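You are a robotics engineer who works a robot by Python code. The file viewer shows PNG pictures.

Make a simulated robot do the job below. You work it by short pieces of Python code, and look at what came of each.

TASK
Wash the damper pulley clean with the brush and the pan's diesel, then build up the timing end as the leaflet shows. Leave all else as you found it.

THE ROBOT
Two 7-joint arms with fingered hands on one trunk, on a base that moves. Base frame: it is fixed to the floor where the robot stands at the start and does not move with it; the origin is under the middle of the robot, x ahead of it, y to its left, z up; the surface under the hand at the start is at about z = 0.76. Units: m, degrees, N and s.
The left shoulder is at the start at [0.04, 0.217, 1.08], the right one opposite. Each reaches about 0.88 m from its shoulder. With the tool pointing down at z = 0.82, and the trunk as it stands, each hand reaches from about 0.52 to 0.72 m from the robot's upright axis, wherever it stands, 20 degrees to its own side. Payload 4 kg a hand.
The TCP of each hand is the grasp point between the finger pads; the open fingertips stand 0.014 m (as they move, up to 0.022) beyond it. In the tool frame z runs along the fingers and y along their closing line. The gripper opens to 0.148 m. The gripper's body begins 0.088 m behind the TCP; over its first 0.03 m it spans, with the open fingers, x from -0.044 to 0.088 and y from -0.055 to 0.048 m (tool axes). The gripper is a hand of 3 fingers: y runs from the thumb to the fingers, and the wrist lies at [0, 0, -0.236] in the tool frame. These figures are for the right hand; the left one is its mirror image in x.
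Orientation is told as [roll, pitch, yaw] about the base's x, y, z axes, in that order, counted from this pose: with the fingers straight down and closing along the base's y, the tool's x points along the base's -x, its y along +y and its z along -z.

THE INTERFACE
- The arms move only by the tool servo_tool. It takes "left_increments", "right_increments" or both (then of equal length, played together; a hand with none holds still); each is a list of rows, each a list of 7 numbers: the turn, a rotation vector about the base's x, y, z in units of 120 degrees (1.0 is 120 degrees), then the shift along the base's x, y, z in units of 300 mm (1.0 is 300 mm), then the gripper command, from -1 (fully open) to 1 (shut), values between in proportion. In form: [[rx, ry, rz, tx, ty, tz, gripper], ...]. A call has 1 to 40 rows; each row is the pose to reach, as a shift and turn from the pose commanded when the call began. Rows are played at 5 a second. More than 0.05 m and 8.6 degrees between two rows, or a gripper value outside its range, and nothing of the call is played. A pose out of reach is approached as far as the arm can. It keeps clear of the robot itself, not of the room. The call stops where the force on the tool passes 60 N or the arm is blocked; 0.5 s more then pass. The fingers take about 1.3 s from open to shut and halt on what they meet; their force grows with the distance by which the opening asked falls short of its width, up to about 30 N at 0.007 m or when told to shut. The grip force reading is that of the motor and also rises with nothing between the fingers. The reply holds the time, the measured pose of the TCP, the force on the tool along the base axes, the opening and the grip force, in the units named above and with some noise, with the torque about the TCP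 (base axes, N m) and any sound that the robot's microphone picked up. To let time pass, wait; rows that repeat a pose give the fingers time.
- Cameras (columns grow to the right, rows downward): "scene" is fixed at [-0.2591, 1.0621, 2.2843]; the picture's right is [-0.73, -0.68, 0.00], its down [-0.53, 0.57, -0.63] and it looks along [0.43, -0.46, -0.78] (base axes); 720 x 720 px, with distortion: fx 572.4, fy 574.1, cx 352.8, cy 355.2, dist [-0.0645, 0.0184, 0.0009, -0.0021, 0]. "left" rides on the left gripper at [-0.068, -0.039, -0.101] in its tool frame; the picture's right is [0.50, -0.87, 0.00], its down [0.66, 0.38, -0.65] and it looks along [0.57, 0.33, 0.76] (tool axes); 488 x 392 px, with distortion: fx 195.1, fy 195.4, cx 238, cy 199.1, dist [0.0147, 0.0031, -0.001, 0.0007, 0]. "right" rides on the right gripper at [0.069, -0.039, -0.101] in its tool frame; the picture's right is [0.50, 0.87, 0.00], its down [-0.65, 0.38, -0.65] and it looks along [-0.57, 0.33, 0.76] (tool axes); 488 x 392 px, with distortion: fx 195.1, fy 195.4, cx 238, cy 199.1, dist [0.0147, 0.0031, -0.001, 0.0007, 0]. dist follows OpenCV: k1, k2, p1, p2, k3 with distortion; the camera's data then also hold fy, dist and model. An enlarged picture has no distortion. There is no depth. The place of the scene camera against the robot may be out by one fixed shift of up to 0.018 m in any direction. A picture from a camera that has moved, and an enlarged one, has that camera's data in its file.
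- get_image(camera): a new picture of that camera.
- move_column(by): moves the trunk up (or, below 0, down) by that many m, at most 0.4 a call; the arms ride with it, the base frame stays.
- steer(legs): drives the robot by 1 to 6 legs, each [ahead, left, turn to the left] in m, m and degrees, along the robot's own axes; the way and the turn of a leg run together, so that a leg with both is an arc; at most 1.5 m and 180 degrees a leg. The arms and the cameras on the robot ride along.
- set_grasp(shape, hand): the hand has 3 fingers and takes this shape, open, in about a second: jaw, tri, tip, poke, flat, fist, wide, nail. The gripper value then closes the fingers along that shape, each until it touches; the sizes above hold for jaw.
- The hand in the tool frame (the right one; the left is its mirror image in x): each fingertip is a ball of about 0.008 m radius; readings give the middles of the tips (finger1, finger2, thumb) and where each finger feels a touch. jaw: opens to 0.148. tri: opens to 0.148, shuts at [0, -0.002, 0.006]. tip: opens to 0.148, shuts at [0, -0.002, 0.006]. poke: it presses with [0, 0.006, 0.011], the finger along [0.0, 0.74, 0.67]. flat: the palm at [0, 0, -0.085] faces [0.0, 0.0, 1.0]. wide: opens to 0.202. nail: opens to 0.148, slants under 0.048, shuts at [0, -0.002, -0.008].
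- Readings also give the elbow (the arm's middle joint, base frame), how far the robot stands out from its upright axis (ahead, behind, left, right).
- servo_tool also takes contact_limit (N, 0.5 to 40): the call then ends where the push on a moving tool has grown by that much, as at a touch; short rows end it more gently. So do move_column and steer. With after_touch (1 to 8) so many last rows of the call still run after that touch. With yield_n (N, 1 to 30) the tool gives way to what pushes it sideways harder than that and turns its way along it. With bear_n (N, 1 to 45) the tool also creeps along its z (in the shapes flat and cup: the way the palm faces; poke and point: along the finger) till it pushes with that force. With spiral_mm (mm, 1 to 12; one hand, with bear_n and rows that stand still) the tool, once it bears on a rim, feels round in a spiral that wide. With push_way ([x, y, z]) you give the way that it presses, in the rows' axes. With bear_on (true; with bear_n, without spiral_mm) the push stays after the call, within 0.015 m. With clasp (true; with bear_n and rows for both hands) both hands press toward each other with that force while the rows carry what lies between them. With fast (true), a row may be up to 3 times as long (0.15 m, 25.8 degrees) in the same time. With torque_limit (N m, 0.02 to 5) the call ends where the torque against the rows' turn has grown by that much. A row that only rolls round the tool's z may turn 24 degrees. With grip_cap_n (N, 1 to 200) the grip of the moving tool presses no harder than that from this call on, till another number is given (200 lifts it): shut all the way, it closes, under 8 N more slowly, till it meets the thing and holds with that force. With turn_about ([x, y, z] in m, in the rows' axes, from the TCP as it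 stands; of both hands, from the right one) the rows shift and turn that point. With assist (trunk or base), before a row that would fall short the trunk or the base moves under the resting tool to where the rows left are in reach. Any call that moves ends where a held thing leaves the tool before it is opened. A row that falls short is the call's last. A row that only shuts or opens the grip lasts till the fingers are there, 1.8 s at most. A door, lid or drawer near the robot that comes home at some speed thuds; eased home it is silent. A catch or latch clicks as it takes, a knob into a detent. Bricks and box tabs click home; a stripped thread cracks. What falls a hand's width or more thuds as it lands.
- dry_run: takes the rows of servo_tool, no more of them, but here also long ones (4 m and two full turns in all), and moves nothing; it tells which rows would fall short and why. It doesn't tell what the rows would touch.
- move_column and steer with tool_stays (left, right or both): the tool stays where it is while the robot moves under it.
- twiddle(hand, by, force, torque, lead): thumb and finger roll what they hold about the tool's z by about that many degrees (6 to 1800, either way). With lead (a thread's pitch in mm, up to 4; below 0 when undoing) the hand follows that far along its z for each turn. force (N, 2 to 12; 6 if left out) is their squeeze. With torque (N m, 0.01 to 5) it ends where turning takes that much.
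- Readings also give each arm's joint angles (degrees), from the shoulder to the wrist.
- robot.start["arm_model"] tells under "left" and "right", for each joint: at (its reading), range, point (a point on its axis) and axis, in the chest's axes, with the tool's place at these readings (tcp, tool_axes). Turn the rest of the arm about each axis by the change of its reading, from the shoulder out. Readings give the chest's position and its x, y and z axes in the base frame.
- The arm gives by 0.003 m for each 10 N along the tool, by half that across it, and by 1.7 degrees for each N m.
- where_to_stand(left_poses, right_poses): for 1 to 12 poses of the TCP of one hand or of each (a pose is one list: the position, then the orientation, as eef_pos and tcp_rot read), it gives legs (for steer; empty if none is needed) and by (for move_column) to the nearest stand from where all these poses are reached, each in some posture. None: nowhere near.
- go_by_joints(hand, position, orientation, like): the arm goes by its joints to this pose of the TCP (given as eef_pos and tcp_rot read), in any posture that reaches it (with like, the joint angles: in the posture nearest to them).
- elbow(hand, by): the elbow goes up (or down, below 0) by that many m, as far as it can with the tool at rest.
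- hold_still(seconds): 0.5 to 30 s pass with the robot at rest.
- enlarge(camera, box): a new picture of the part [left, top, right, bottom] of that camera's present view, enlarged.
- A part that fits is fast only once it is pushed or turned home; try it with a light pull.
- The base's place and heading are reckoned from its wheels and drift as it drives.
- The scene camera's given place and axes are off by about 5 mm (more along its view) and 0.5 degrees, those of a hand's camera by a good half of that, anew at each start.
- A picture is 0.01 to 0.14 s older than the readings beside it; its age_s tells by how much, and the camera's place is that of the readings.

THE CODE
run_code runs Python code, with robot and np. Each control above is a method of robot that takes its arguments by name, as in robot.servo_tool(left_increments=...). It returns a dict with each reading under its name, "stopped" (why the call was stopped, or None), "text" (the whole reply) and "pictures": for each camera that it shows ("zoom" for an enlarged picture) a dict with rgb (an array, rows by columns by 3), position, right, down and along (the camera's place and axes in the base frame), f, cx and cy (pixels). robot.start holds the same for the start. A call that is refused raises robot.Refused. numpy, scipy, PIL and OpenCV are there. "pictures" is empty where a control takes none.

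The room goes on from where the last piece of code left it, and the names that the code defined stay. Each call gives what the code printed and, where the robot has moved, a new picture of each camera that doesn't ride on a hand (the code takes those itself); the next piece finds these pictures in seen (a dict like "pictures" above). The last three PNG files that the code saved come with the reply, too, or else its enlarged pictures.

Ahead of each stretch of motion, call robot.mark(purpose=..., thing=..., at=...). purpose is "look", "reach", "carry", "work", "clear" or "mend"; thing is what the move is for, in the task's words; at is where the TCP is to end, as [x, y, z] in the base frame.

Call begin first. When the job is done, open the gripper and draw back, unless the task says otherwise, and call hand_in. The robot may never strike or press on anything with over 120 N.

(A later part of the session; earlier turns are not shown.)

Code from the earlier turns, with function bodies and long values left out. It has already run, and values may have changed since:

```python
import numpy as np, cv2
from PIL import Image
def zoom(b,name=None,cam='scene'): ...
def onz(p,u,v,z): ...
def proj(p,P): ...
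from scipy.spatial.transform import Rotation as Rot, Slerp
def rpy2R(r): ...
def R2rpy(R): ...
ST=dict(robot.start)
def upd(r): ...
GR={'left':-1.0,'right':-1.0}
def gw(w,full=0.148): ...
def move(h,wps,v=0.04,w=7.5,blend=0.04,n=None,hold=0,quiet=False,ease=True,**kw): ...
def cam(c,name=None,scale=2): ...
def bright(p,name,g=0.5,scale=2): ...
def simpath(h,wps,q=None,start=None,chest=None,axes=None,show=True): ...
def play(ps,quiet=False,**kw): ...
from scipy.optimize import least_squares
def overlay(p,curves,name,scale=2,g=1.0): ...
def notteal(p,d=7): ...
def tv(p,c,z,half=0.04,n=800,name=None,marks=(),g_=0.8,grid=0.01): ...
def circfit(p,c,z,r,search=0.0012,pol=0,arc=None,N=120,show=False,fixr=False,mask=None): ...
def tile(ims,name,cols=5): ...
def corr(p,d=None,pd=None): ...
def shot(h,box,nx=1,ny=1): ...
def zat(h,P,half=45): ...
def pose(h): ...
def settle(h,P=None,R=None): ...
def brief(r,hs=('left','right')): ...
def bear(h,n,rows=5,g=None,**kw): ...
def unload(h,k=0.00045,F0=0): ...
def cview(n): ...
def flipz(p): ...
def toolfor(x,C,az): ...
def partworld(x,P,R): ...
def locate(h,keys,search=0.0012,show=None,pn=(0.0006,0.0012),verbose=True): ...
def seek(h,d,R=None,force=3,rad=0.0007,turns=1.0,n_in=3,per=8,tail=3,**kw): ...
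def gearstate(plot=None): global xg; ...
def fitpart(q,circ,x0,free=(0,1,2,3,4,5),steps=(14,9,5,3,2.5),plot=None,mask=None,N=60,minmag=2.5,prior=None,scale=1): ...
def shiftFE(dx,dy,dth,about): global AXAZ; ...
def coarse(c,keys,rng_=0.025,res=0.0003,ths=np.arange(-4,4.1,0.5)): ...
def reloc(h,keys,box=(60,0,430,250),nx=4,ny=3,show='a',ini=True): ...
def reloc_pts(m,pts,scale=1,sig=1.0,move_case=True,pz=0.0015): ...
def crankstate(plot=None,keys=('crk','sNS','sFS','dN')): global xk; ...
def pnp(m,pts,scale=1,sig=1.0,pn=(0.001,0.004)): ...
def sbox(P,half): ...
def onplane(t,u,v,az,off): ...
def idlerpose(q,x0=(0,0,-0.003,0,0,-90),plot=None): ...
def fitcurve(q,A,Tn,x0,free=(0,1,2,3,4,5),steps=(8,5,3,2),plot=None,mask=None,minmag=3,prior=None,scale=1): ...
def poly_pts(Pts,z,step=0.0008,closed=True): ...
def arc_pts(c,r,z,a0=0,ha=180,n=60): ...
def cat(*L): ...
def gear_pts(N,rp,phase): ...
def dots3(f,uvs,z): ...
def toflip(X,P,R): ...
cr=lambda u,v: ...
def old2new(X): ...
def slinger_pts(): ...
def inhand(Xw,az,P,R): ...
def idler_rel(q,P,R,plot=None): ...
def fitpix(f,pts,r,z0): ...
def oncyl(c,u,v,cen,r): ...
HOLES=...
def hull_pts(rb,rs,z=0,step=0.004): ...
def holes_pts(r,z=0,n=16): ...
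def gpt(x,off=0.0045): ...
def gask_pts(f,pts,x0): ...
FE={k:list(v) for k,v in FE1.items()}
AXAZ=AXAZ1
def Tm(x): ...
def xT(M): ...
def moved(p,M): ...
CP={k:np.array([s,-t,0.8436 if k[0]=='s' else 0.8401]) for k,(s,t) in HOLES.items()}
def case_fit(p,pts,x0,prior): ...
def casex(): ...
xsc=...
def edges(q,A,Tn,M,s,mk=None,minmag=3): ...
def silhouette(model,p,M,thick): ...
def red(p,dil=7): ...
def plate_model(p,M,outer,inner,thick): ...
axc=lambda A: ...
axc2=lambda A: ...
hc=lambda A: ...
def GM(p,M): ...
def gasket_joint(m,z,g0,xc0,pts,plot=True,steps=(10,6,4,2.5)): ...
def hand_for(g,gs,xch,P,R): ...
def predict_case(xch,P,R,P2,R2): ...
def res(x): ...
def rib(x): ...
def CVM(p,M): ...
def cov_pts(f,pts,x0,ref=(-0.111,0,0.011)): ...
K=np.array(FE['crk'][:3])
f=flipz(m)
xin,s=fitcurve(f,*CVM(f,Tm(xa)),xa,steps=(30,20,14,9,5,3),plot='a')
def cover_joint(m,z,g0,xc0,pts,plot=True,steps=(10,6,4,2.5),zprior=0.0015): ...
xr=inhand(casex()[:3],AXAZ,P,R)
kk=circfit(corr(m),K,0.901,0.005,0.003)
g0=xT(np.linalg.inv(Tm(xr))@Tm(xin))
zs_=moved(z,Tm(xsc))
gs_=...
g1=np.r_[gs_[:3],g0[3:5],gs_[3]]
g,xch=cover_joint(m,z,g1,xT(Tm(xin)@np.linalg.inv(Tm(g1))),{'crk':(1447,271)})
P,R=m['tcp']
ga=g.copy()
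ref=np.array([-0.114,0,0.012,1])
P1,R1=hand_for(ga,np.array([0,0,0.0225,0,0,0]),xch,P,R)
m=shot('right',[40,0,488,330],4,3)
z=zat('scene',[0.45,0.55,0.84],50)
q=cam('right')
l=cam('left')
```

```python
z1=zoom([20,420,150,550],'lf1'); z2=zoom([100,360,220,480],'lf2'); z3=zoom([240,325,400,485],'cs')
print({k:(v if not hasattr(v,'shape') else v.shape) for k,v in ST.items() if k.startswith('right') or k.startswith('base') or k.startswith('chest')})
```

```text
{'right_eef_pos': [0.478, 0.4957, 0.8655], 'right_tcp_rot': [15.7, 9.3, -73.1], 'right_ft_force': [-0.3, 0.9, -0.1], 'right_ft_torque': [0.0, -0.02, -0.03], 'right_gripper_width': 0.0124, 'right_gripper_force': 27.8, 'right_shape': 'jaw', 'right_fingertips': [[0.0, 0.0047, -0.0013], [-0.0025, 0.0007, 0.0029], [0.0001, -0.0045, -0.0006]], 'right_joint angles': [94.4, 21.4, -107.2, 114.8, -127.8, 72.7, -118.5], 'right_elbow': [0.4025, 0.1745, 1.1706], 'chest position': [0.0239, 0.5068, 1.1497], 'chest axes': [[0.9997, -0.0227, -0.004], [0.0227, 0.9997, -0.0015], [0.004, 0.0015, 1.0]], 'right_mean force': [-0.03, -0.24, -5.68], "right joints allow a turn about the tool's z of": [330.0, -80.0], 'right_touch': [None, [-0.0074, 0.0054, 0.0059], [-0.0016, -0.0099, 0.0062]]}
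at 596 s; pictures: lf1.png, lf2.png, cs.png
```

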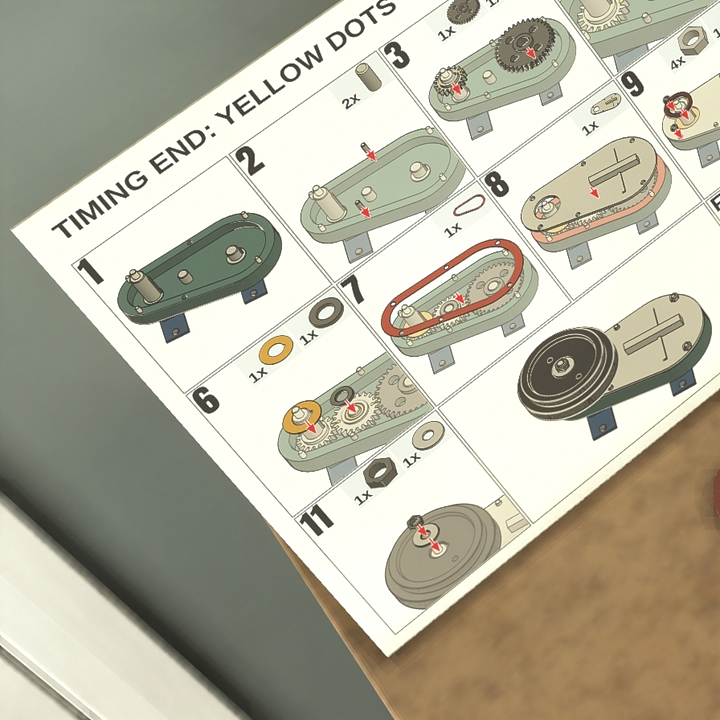

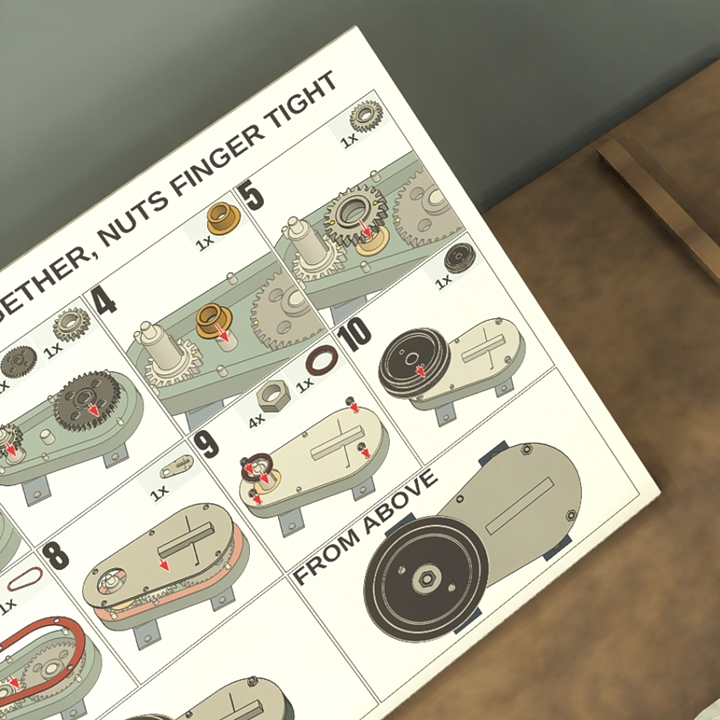

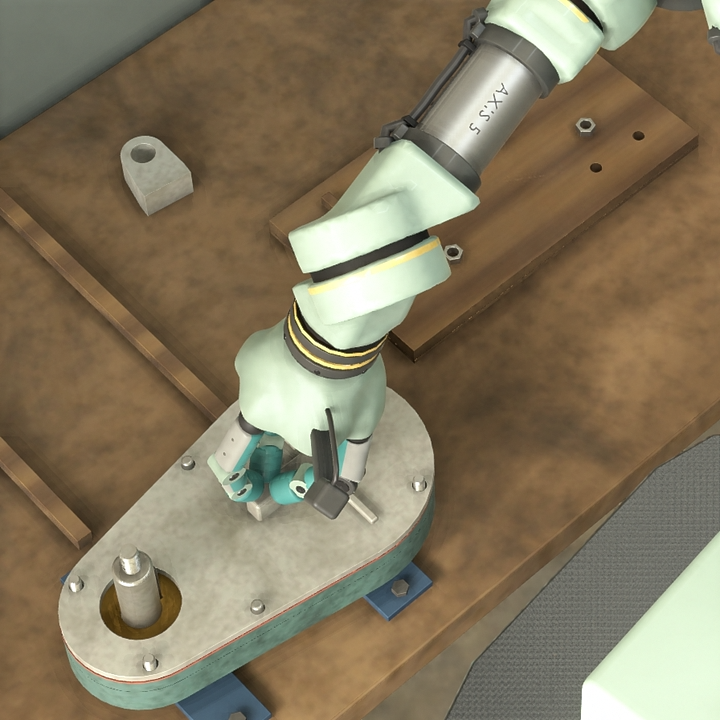

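```python
a=zat('right',np.array(FE['dN'][:3]),30); b=zat('right',np.array(FE['sNB'][:3]),30)
def drawpin(p,k,r,zs,name):
    c=corr(p); im=np.asarray(p['rgb']).copy(); im=cv2.resize(im,None,fx=2,fy=2,interpolation=cv2.INTER_CUBIC)
    for z,col in zs:
        an=np.linspace(0,2*np.pi,40); Q=np.c_[FE[k][0]+r*np.cos(an),FE[k][1]+r*np.sin(an),np.full(40,z)]
        for u in proj(c,Q): cv2.circle(im,tuple(np.round(u*2+0.5).astype(int)),1,col,-1)
    Image.fromarray(im).save(name+'.png')
drawpin(a,'dN',0.004,[(0.840,(255,0,0)),(0.8342,(0,0,255))],'a'); drawpin(b,'sNB',0.004,[(0.8436,(255,0,0)),(0.8342,(0,0,255))],'b')
```

```text
at 596 s; pictures: a.png, b.png
```

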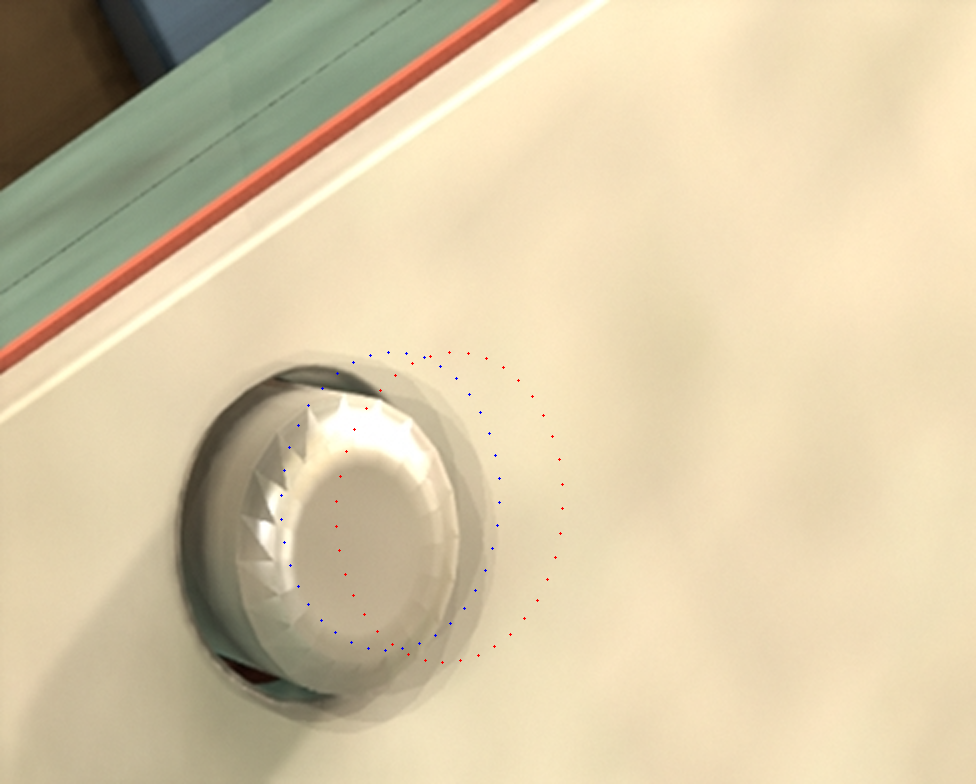

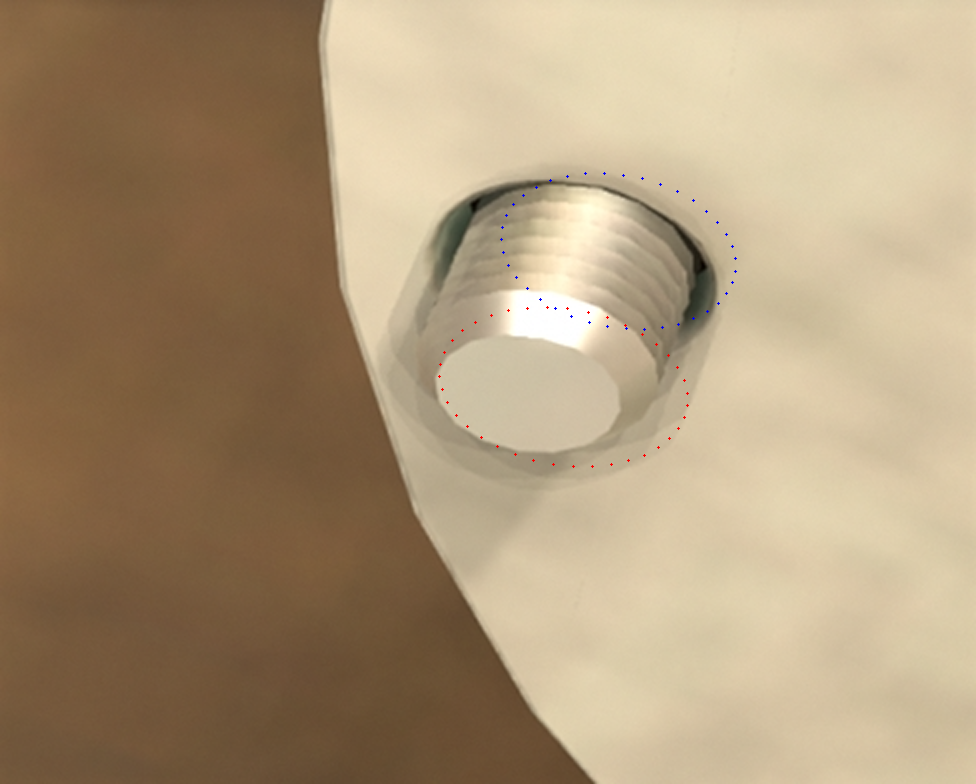

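```python
P,R=pose('right')
robot.mark(purpose='work',thing='cover',at=[0.478,0.497,0.863])
Rl=rpy2R([0,0,-75])
r=move('right',[(P+[0,0.001,0.001],Rl,1.0)],grip_cap_n=28)
r=bear('right',20,6)
print(r['text'])
```

```text
t=597.5 stop=None
 right P=[0.4772, 0.4978, 0.8659] rot=[0.3, 0.2, -74.6] F=[-1.0, -0.6, 2.0] T=[0.04, 0.06, 0.02] w=0.0000 gf=28.1
 | stops so far: 2, the hardest at 83 N
t=599.9 stop=stopped in row 6 (right hand): the force on the tool passed its limit at 80 N (the readings are from after the stop); the commanded pose is now the measured one
 right P=[0.4762, 0.5035, 0.8663] rot=[0.1, 1.0, -74.7] F=[-0.8, -0.3, 0.6] T=[-0.02, -0.01, 0.0] w=0.0000 gf=28.3
 | right_mean force: [-2.79, 3.61, 11.76]
 | stops so far: 3, the hardest at 83 N
t: 599.9
left_eef_pos: [0.3594, 0.9321, 0.9819]
left_tcp_rot: [0.0, -0.1, 8.8]
left_ft_force: [-0.5, 0.0, 1.2]
left_mean force: [0.0, -0.04, -0.12]
left_ft_torque: [0.02, -0.01, -0.04]
left_gripper_width: 0.0475
left_gripper_force: 0.0
left_shape: nail
left_fingertips: [[-0.0267, 0.0156, -0.0072], [0.0259, 0.0155, -0.008], [0.0003, -0.0306, -0.0076]]
left_joint angles: [126.2, 85.9, -114.1, 123.7, -123.6, 122.0, -84.0]
left_elbow: [0.1234, 1.0812, 1.1726]
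right_eef_pos: [0.4762, 0.5035, 0.8663]
right_tcp_rot: [0.1, 1.0, -74.7]
right_ft_force: [-0.8, -0.3, 0.6]
right_mean force: [-2.79, 3.61, 11.76]
right_ft_torque: [-0.02, -0.01, 0.0]
right_gripper_width: 0.0
right_gripper_force: 28.3
right_shape: jaw
right_fingertips: [[0.0036, 0.0022, 0.005], [-0.004, 0.0013, 0.0057], [0.0003, -0.0055, 0.0063]]
right_joint angles: [97.8, 10.5, -109.3, 98.4, -108.8, 83.5, -135.0]
right_elbow: [0.4134, 0.239, 1.1915]
right joints allow a turn about the tool's z of: [340.0, -40.0]
trunk travel left (down, up): [-0.322, 0.184]
robot x, y, heading: [0.0196, 0.5031, -1.4]
stands out: [0.516, 0.276, 0.648, 0.317]
chest position: [0.024, 0.5058, 1.1498]
chest axes: [[0.9997, -0.0238, -0.0041], [0.0238, 0.9997, -0.0004], [0.0041, 0.0003, 1.0]]
stops so far: 3, the hardest at 83 N
stopped in row 6 (right hand): the force on the tool passed its limit at 80 N (the readings are from after the stop); the commanded pose is now the measured one
at 600 s; hardest force stop 80 N; pictures: scene
```

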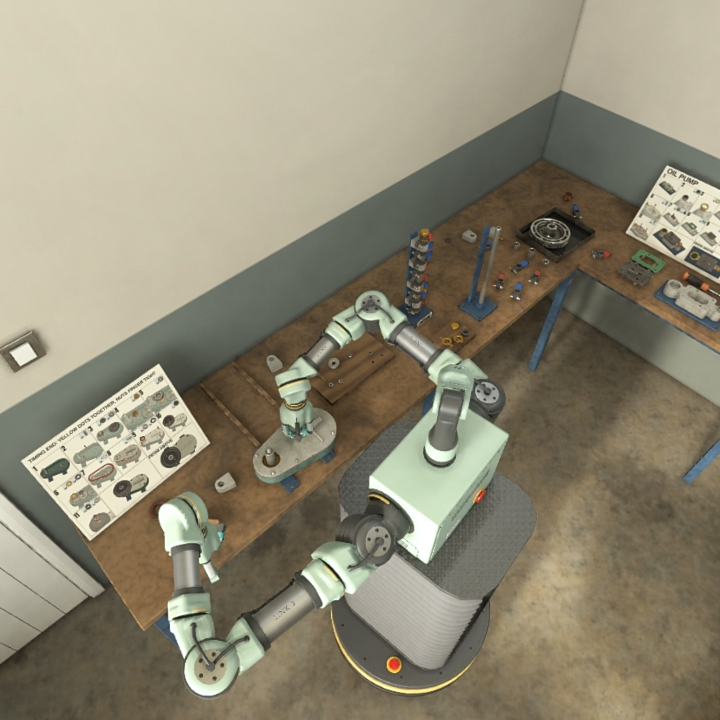

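```python
for j in robot.start['arm_model']['right']['joints'] if 'joints' in robot.start['arm_model']['right'] else [robot.start['arm_model']['right']]: print(j)
z3=zoom([240,325,400,485],'cs'); q=cam('right'); bright(q,'r',0.9)
```

```text
{'at': [103.16, -13.52, 75.61, 103.96, 26.16, 129.98, -51.04], 'range': [[-66.0, 170.0], [-23.0, 147.0], [-147.0, 147.0], [2.0, 144.0], [-164.0, 164.0], [-164.0, 164.0], [-172.0, 172.0]], 'point': [[0.0349, -0.1453, 0.0011], [0.0349, -0.2155, 0.0012], [0.1385, -0.1898, 0.0259], [0.3852, -0.1583, 0.0925], [0.4077, -0.2446, 0.1218], [0.3943, -0.4278, 0.1656], [0.3948, -0.4279, 0.1106]], 'axis': [[0.0, -1.0, 0.001], [0.2323, -0.001, -0.9727], [0.9457, 0.2339, 0.2256], [0.2814, -0.2425, -0.9284], [-0.0706, -0.9702, 0.232], [0.5488, -0.6738, -0.4948], [0.0086, -0.001, -1.0]], 'slides': [False, False, False, False, False, False, False], 'tcp': [0.3964, -0.4281, -0.07], 'tool_axes': [[-1.0, 0.0, -0.0086], [0.0, 1.0, -0.001], [0.0086, -0.001, -1.0]]}
at 600 s; pictures: cs.png, r.png
```

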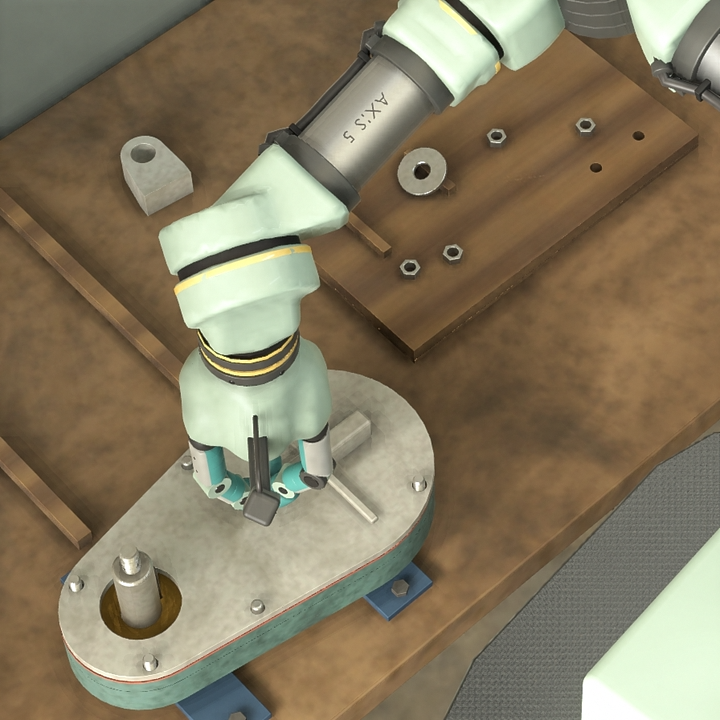

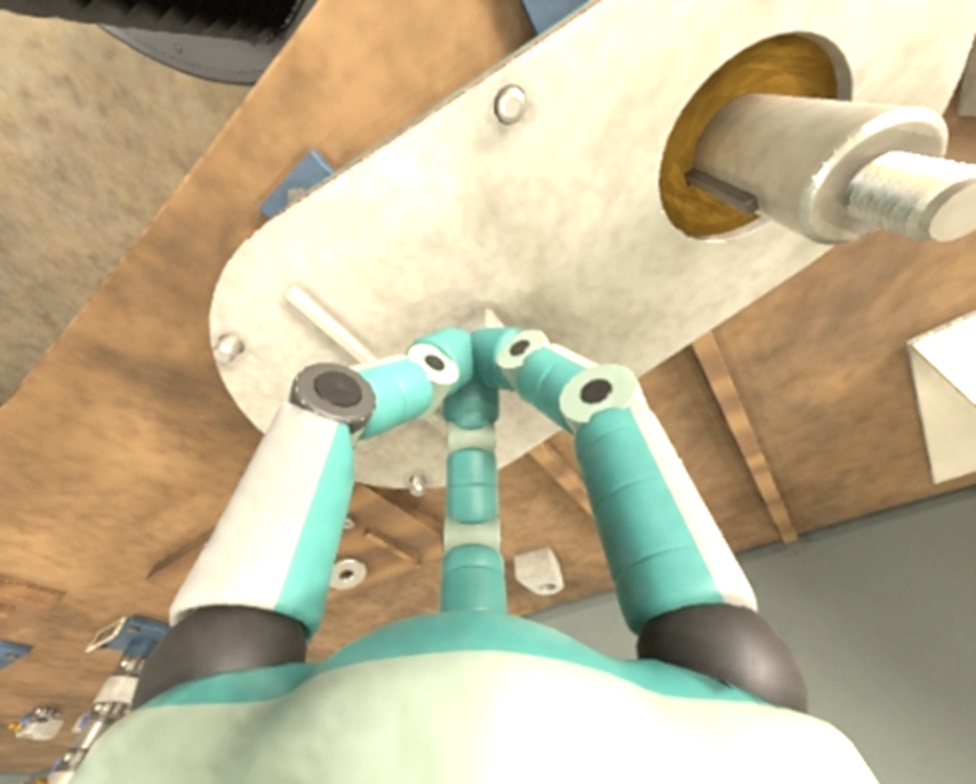

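```python
def sc2od(pairs):
    A=np.array([p[0][:2] for p in pairs]); B=np.array([p[1][:2] for p in pairs]); a,b=A.mean(0),B.mean(0)
    H=(A-a).T@(B-b); th=np.arctan2(H[0,1]-H[1,0],H[0,0]+H[1,1]); Q=Rot.from_euler('z',th).as_matrix()[:2,:2]
    print('rot',np.degrees(th).round(2),'res',(((A-a)@Q.T+b-B)*1e3).round(1).tolist())
    return (lambda P:np.r_[Q@(np.array(P[:2])-a)+b,P[2]]),np.degrees(th)
px={'sFS':(75.5,583),'sNS':(149.5,661.5),'sNB':(419,482),'crk':(128,556),'dN':(257.5,605.5)}
S2O,S2Oa=sc2od([(onz(z3,*u,FE[k][2]),FE[k]) for k,u in px.items()])
for k,u in {'n4':(410,267.5),'n3':(453,252),'n2':(497,136),'n1':(585.5,125)}.items():
    P=S2O(onz(z3,*u,0.7835)); print(k,P.round(4),np.round(FE[k],4))
print('wash',S2O(onz(z3,422,171,0.786)))
zt=zoom([320,340,390,410],'tr')
```

```text
rot -4.37 res [[-0.5, -0.3], [0.1, -0.0], [-0.5, 0.6], [-0.2, 1.2], [1.1, -1.4]]
n4 [0.5544 0.2669 0.7835] [0.5484 0.2701 0.784  0.0042]
n3 [0.5388 0.2368 0.7835] [0.5324 0.24   0.784  0.0042]
n2 [0.5814 0.1319 0.7835] [0.5758 0.1357 0.784  0.0042]
n1 [0.5356 0.082  0.7835] [0.53   0.0855 0.784  0.0042]
wash [0.60300141 0.19440287 0.786     ]
at 600 s; pictures: tr.png
```

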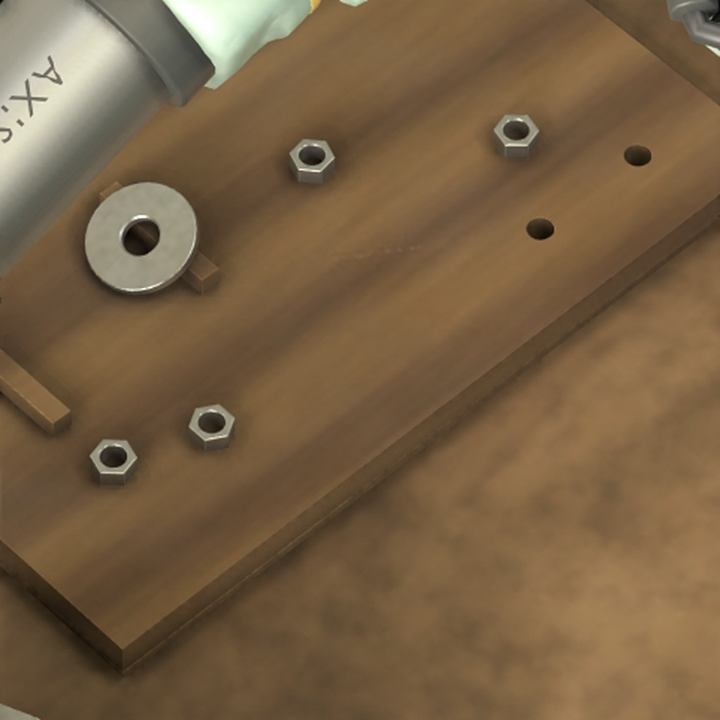

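```python
def hexfit(p,c,z,af=0.013,search=0.002,name=None,hole=0.0042):
    """centre and azimuth of a flat's normal from the rim's edges in the plane z"""
    im=cv2.GaussianBlur(np.asarray(p['rgb']).astype(np.float32),(0,0),0.7); g=im[...,2]*1.0+0.3*im[...,1]
    def samp(X): 
        uv=proj(p,np.c_[X,np.full(len(X),z)]).astype(np.float32); return cv2.remap(g,uv[None,:,0],uv[None,:,1],cv2.INTER_LINEAR)[0]
    t=np.linspace(-0.4,0.4,9)*af/np.sqrt(3); an=np.arange(36)*np.pi/18; U=np.c_[np.cos(an),np.sin(an)]
    def sc(x,e):
        a=np.radians(x[2]+60*np.arange(6)); n=np.c_[np.cos(a),np.sin(a)]; tt=np.c_[-n[:,1],n[:,0]]
        B=(x[:2]+n[:,None]*af/2+tt[:,None]*t[None,:,None]).reshape(-1,2); N=np.repeat(n,len(t),0)
        return np.mean(np.sqrt(np.abs(samp(B-e*N)-samp(B+e*N))+1))+0.7*np.mean(np.sqrt(np.abs(samp(x[:2]+U*(hole+e))-samp(x[:2]+U*(hole-e)))+1))
    best=max(((sc(np.r_[c[0]+dx,c[1]+dy,a],0.0005),c[0]+dx,c[1]+dy,a) for dx in np.arange(-search,search+1e-5,0.0005) for dy in np.arange(-search,search+1e-5,0.0005) for a in range(0,60,10)))
    from scipy.optimize import minimize
    x0=np.array(best[1:]); s=minimize(lambda d:-sc(x0+d*[1e-3,1e-3,10],0.0003),np.zeros(3),method='Nelder-Mead',options=dict(initial_simplex=np.vstack([np.zeros(3),0.3*np.eye(3)]),xatol=0.01)); x=x0+s.x*[1e-3,1e-3,10]
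    n=300; half=af; v=tv(p,x[:2],z,half=half,n=n,grid=None,marks=[(x[0],x[1],hole)])
    a=np.radians(x[2]+30+60*np.arange(6)); V=np.c_[n/2-np.sin(a)*af/np.sqrt(3)/half*n/2,n/2-np.cos(a)*af/np.sqrt(3)/half*n/2]
    cv2.polylines(v,[np.round(V*16).astype(np.int32)],True,(0,255,0),1,cv2.LINE_AA,4)
    if name: Image.fromarray(v).save(name+'.png')
    return np.r_[x[:2],z],x[2]%60,v
NUT={}; ims=[]
for k,u in {'n4':(113,456),'n3':(212,422),'n2':(312,155),'n1':(516,130)}.items():
    c,a,v=hexfit(zt,onz(zt,*u,0.7835),0.7835); P=S2O(c); NUT[k]=(P,(a+S2Oa)%60); FE[k]=[*P,0.0042]; print(k,P.round(4),round(NUT[k][1],1)); ims.append(v)
tile(ims,'hx',4)
print('stick end',S2O(onz(zt,58,412,0.7835)))
for y in (232,270):
  q=simpath('right',[([0.49,0.47,0.90],[0,0,-80],0),([0.554,0.33,0.88],[0,0,y],0),([0.554,0.267,0.78],[0,0,y],0)])
  q=simpath('right',[([0.554,0.30,0.88],[0,0,y],0),([0.522,0.412,0.85],[0,0,232],0),([0.533,0.62,0.86],[0,0,232],0)],q=q,start=(np.array([0.554,0.267,0.78]),rpy2R([0,0,y])))
```

```text
n4 [0.555  0.2665 0.7835] 5.8
n3 [0.5391 0.2368 0.7835] 22.2
n2 [0.5821 0.1319 0.7835] 1.0
n1 [0.536  0.0818 0.7835] 8.1
stick end [0.57972617 0.263949   0.7835    ]
right q [  88.   35. -113.   85. -111.   78. -115.] elbow [0.364 0.096 1.129] err 0.0000 clear (0.194, [0.36, 0.1, 1.13], (0.5700000000000001, -0.135))
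right q [  92.  -11. -106.   62. -108.   92. -100.] elbow [0.41  0.376 1.155] err 0.0001 clear (0.194, [0.36, 0.1, 1.13], (0.5700000000000001, -0.135))
right q [  90.   34. -116.   85. -109.   75. -152.] elbow [0.367 0.099 1.137] err 0.0000 clear (0.195, [0.37, 0.1, 1.14], (0.5700000000000001, -0.135))
right q [  92.  -11. -106.   62. -108.   92. -100.] elbow [0.41  0.376 1.155] err 0.0002 clear (0.195, [0.37, 0.1, 1.14], (0.5700000000000001, -0.135))
at 600 s; pictures: hx.png
```

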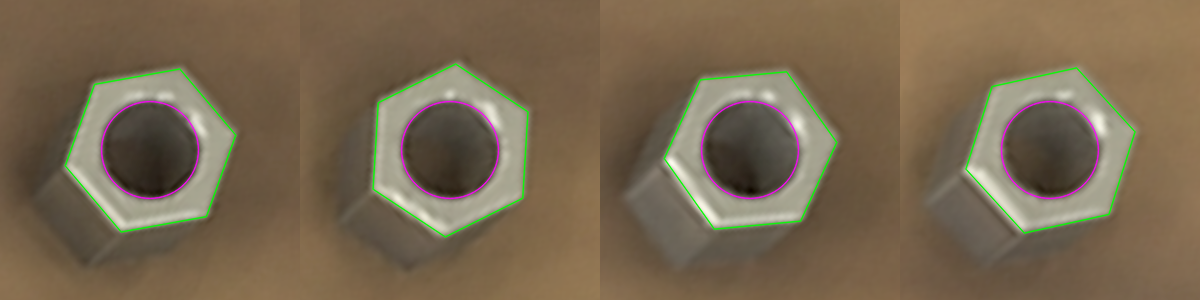

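```python
Pn,an_=NUT['n4']; yaw=275.8
robot.mark(purpose='reach',thing='small nut',at=[0.555,0.267,0.776])
P,R=pose('right')
r=move('right',[(P+[0.003,-0.01,0.02],None,0.8),([0.535,0.36,0.885],[0,0,280],0.0),([Pn[0],Pn[1],0.852],[0,0,yaw],-0.6)],v=0.045)
r=upd(robot.set_grasp(shape='nail',hand='right')); GR['right']=-1; brief(r,('right',))
r=move('right',[([Pn[0],Pn[1],0.806],[0,0,yaw],gw(0.024))],hold=1)
print(r['right_fingertips'],r['right_joint angles'])
p=cam('right'); bright(p,'r',0.9)
a=zat('right',Pn,35); c,az,v=hexfit(corr(a),Pn,0.7835,search=0.004,name='hx'); print(c,az,a['tcp'][0],a['read'][0])
```

```text
t=602.8 stop=None
 right P=[0.5503, 0.27, 0.8502] rot=[0.1, -0.2, -83.7] F=[0.5, -0.8, 1.2] T=[-0.01, -0.01, 0.01] w=0.1172 gf=0.2
 | stops so far: 3, the hardest at 83 N
t=603.7 stop=None
 right P=[0.5504, 0.2701, 0.8501] rot=[0.1, -0.2, -83.7] F=[-0.6, -0.1, -0.5] T=[0.03, 0.0, 0.04] w=0.1472 gf=0.1
 | stops so far: 3, the hardest at 83 N
t=605.5 stop=None
 right P=[0.5556, 0.2687, 0.8063] rot=[0.0, -0.3, -84.4] F=[-0.1, 0.5, -0.6] T=[-0.01, 0.01, -0.02] w=0.0487 gf=0.0
 | stops so far: 3, the hardest at 83 N
[[0.0232, 0.0131, -0.0075], [-0.022, 0.0128, -0.0078], [-0.0003, -0.0374, -0.0014]] [93.9, 34.8, -117.3, 87.7, -107.3, 76.9, -157.4]
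[0.55245052 0.26965444 0.7835    ] 6.512083818109681 [0.55431793 0.26697098 0.80405968] [0.5556 0.2687 0.8063]
at 606 s; pictures: scene, r.png, hx.png
```

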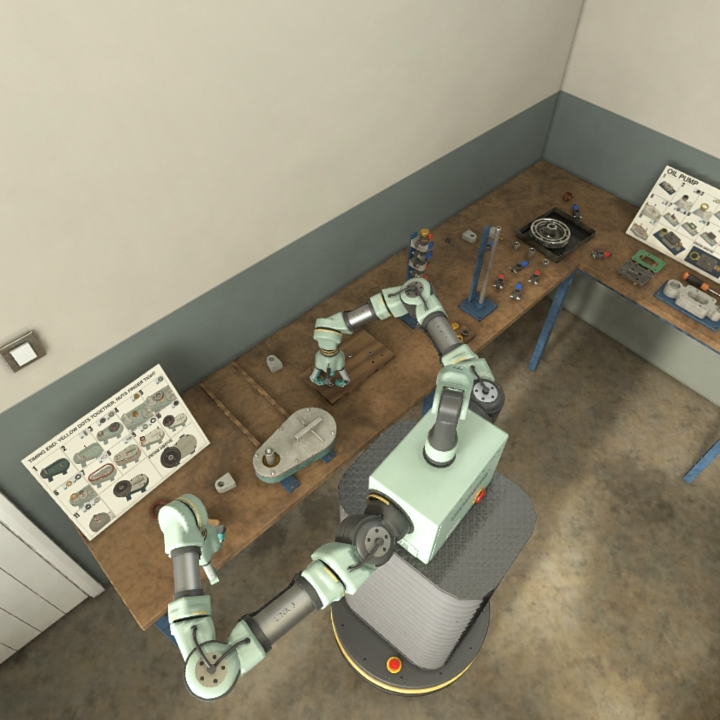

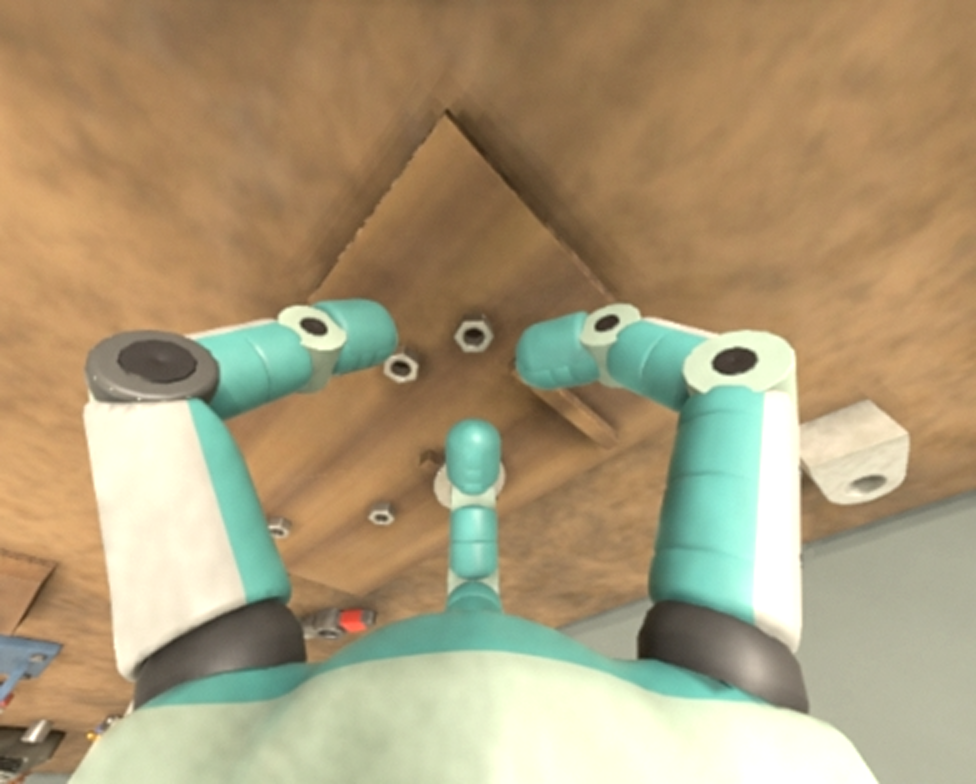

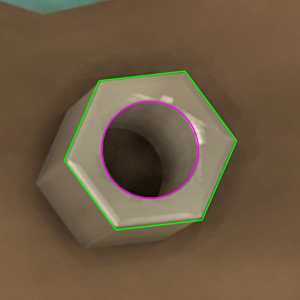

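```python
a=zat('right',Pn,35); c,az,v=hexfit(corr(a),c,0.7815,search=0.002,name='hx'); print(c,az,a['tcp'][0])
settle('right',*a['tcp'])
r=move('right',[([c[0],c[1],0.7765],[0,0,yaw],gw(0.024))],v=0.012,contact_limit=4)
print(r['right_touch'],r['right_fingertips'])
r=bear('right',4.5,4); print(r['right_touch'],r['right_fingertips'])
a=zat('right',pose('right')[0],50); bright(a,'a',0.9)
```

```text
[0.55315455 0.26863327 0.7815    ] 6.354826727970145 [0.55431793 0.26697098 0.80405968]
t=607.6 stop=None
 right P=[0.5562, 0.2683, 0.7786] rot=[0.3, 0.0, -84.4] F=[0.3, 0.3, 0.2] T=[-0.02, 0.01, 0.02] w=0.0239 gf=0.1
 | stops so far: 3, the hardest at 83 N
Traceback (most recent call last):
  File "code299", line 5, in <module>
    print(r['right_touch'],r['right_fingertips'])
          ~^^^^^^^^^^^^^^^
KeyError: 'right_touch'
at 608 s; pictures: scene, hx.png
```

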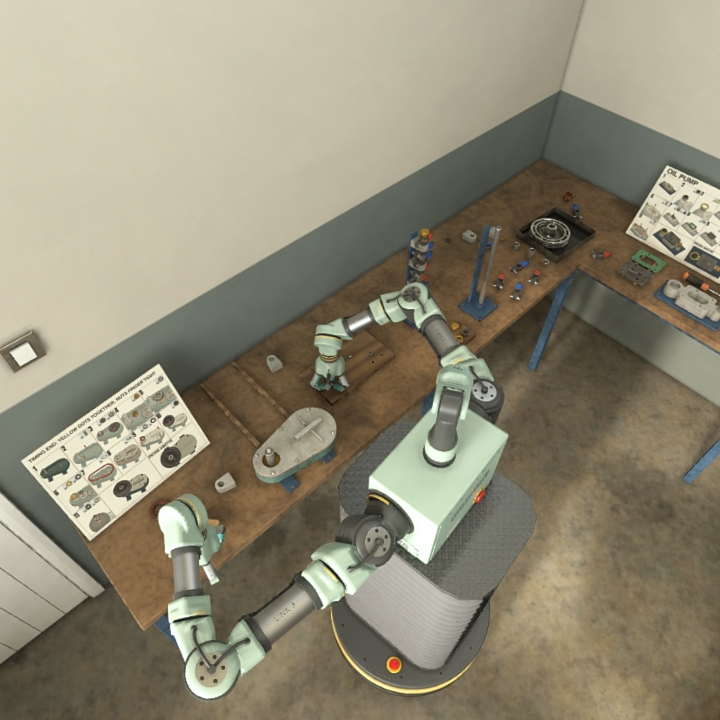

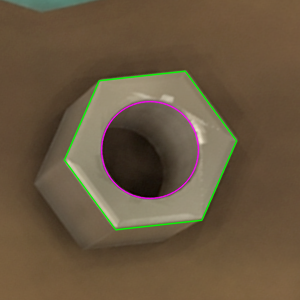

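```python
r=bear('right',4.5,4); print(r.get('right_touch'),r['right_fingertips'])
a=zat('right',pose('right')[0],50); bright(a,'a',0.9); c,az,v=hexfit(corr(a),c,0.7815,search=0.002); print(c,az,a['tcp'][0])
```

```text
t=609.1 stop=None
 right P=[0.5545, 0.2694, 0.7753] rot=[0.3, 0.0, -84.4] F=[-0.3, -1.3, 7.1] T=[-0.02, 0.05, -0.02] w=0.0243 gf=0.0
 | right_mean force: [-0.56, -0.08, 2.63]
 | right_touch: [[0.0161, 0.0078, -0.0008], [-0.0166, 0.0084, -0.0022], [-0.0009, -0.0187, -0.0014]]
 | stops so far: 3, the hardest at 83 N
[[0.0161, 0.0078, -0.0008], [-0.0166, 0.0084, -0.0022], [-0.0009, -0.0187, -0.0014]] [[0.0174, 0.0099, -0.0091], [-0.0167, 0.0094, -0.0089], [-0.0001, -0.0196, -0.0091]]
[0.55459524 0.26864964 0.7815    ] 6.526919551611633 [0.55430085 0.27023509 0.77488466]
at 609 s; pictures: scene, a.png
```

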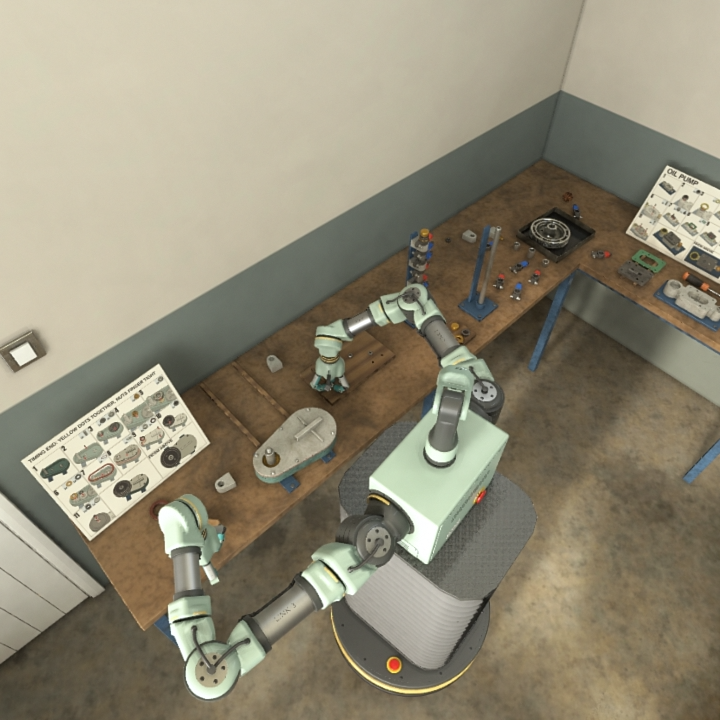

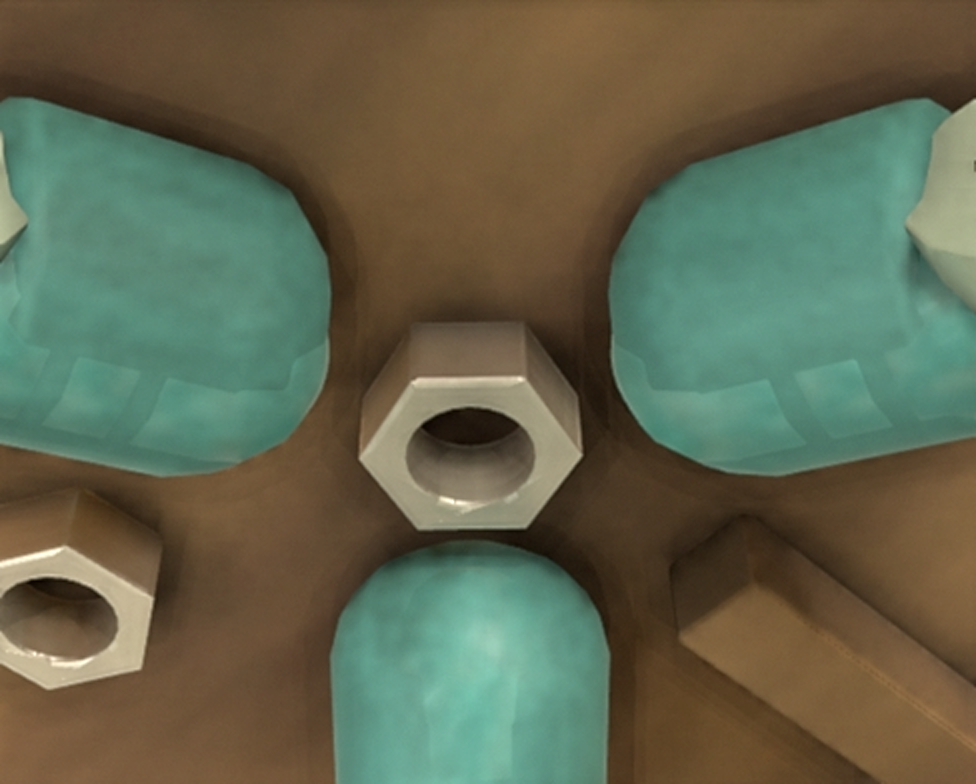

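```python
r=bear('right',3.2,4,g=1.0,grip_cap_n=5); print(r.get('right_touch'),r['right_fingertips'])
P=unload('right')
robot.mark(purpose='carry',thing='small nut',at=[0.522,0.412,0.842])
R=pose('right')[1]
r=play({'right':[(P+[0,0,0.006*k],R,1.0) for k in (1,2,3)]}); print(r.get('right_touch'),r['right_fingertips'])
a=zat('right',pose('right')[0],35); bright(a,'a',0.9)
```

```text
t=610.4 stop=None
 right P=[0.5553, 0.2697, 0.7736] rot=[0.3, 0.0, -84.4] F=[0.3, 1.1, 2.5] T=[0.0, 0.01, 0.02] w=0.0116 gf=5.3
 | right_mean force: [0.23, 0.08, 4.35]
 | right_touch: [[0.0059, 0.0036, -0.0081], [-0.0057, 0.003, -0.0075], [-0.0003, -0.0074, -0.0063]]
 | stops so far: 3, the hardest at 83 N
[[0.0059, 0.0036, -0.0081], [-0.0057, 0.003, -0.0075], [-0.0003, -0.0074, -0.0063]] [[0.0106, 0.0064, -0.0086], [-0.0107, 0.0056, -0.0082], [0.0004, -0.0124, -0.0088]]
t=611.5 stop=None
 right P=[0.555, 0.2683, 0.7909] rot=[0.3, 0.0, -84.4] F=[-0.2, 0.0, 0.3] T=[0.03, 0.0, 0.05] w=0.0112 gf=5.3
 | right_touch: [[0.0048, 0.0032, -0.0084], [-0.0062, 0.0037, -0.0073], [0.0001, -0.0069, -0.0056]]
 | stops so far: 3, the hardest at 83 N
[[0.0048, 0.0032, -0.0084], [-0.0062, 0.0037, -0.0073], [0.0001, -0.0069, -0.0056]] [[0.0112, 0.0059, -0.0092], [-0.0107, 0.0056, -0.0082], [0.0004, -0.0124, -0.0088]]
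at 611 s; pictures: scene, a.png
```

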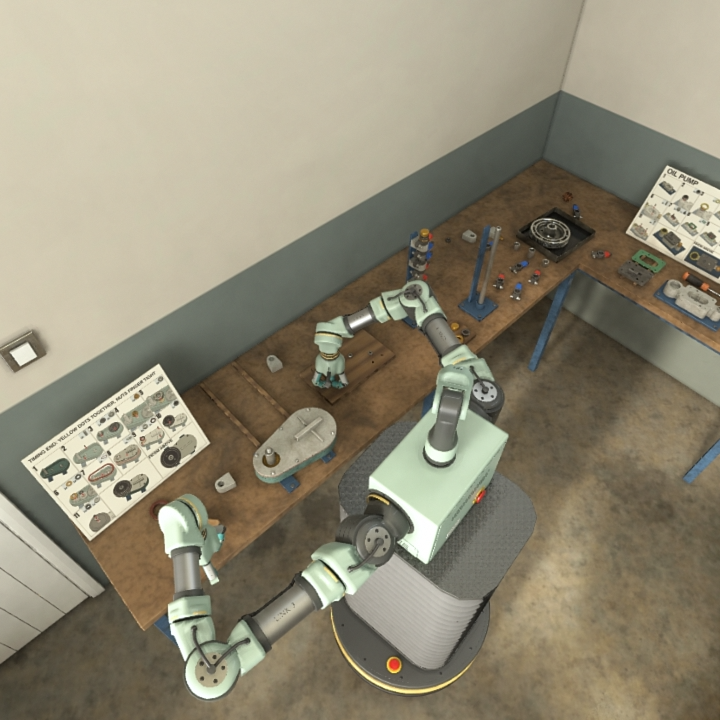

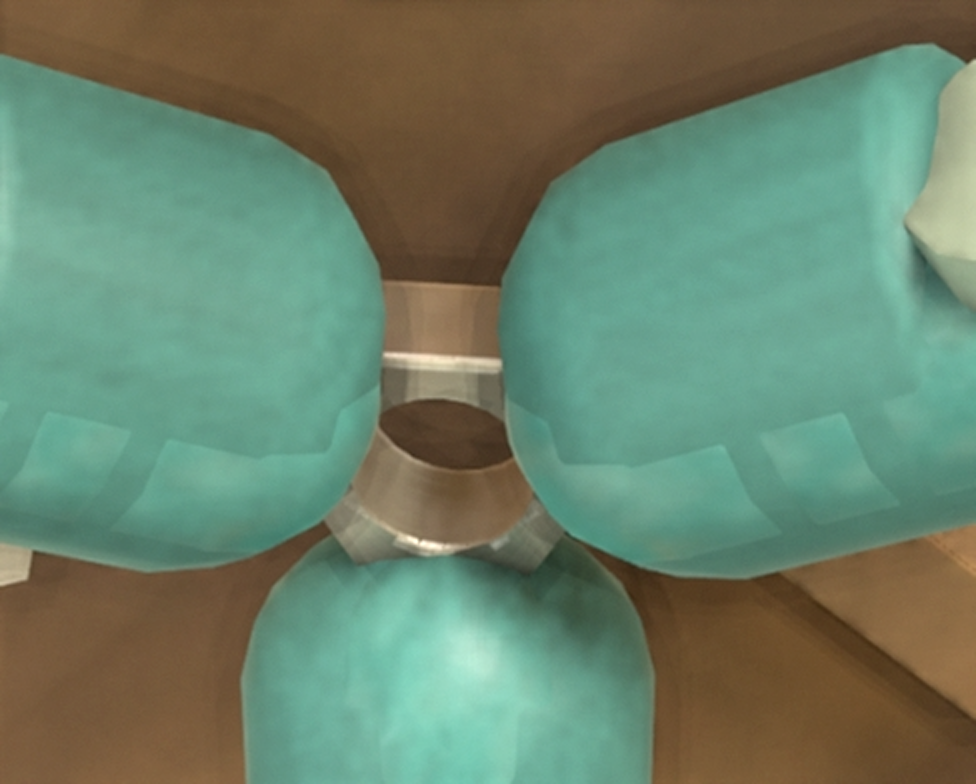

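```python
def nut_in_hand(a,zt_=-0.0088,r=0.0042):
    P,R=a['tcp']; C=P+R@[0,0,zt_]; c,rr,q=circfit(corr(a),C,C[2],r,0.0009,fixr=True); return R.T@(c-P),q
nh,q=nut_in_hand(a); print(nh,q); c_=a['tcp'][0]+a['tcp'][1]@nh; tv(corr(a),c_,c_[2],half=0.012,n=500,name='b',marks=[(*c_[:2],0.0042)],grid=None)
S=np.array(FE['sFB'][:3]); P,R=pose('right'); Ry=rpy2R([0,0,262])
r=move('right',[(P+[-0.003,0.01,0.045],None,1.0),([0.535,0.35,0.872],Ry,1.0),([S[0],S[1]-0.01,0.868],Ry,1.0),([S[0],S[1],0.853],Ry,1.0)],v=0.04,blend=0.03)
a=zat('right',S,45); bright(a,'a',0.9); print(a['tcp'][0])
```

```text
[ 0.00053322 -0.00112287 -0.00880619] 0.43
t=613.2 stop=stopped in row 7 (right hand): the held thing left the tool; the commanded pose is now the measured one
 right P=[0.5289, 0.3801, 0.8656] rot=[0.1, 0.4, -97.7] F=[-0.8, -0.5, 0.3] T=[0.01, -0.02, 0.03] w=0.0000 gf=2.7
 | heard: thud
 | stops so far: 3, the hardest at 83 N
[0.52889922 0.37948576 0.86560016]
at 613 s; pictures: scene, b.png, a.png
```

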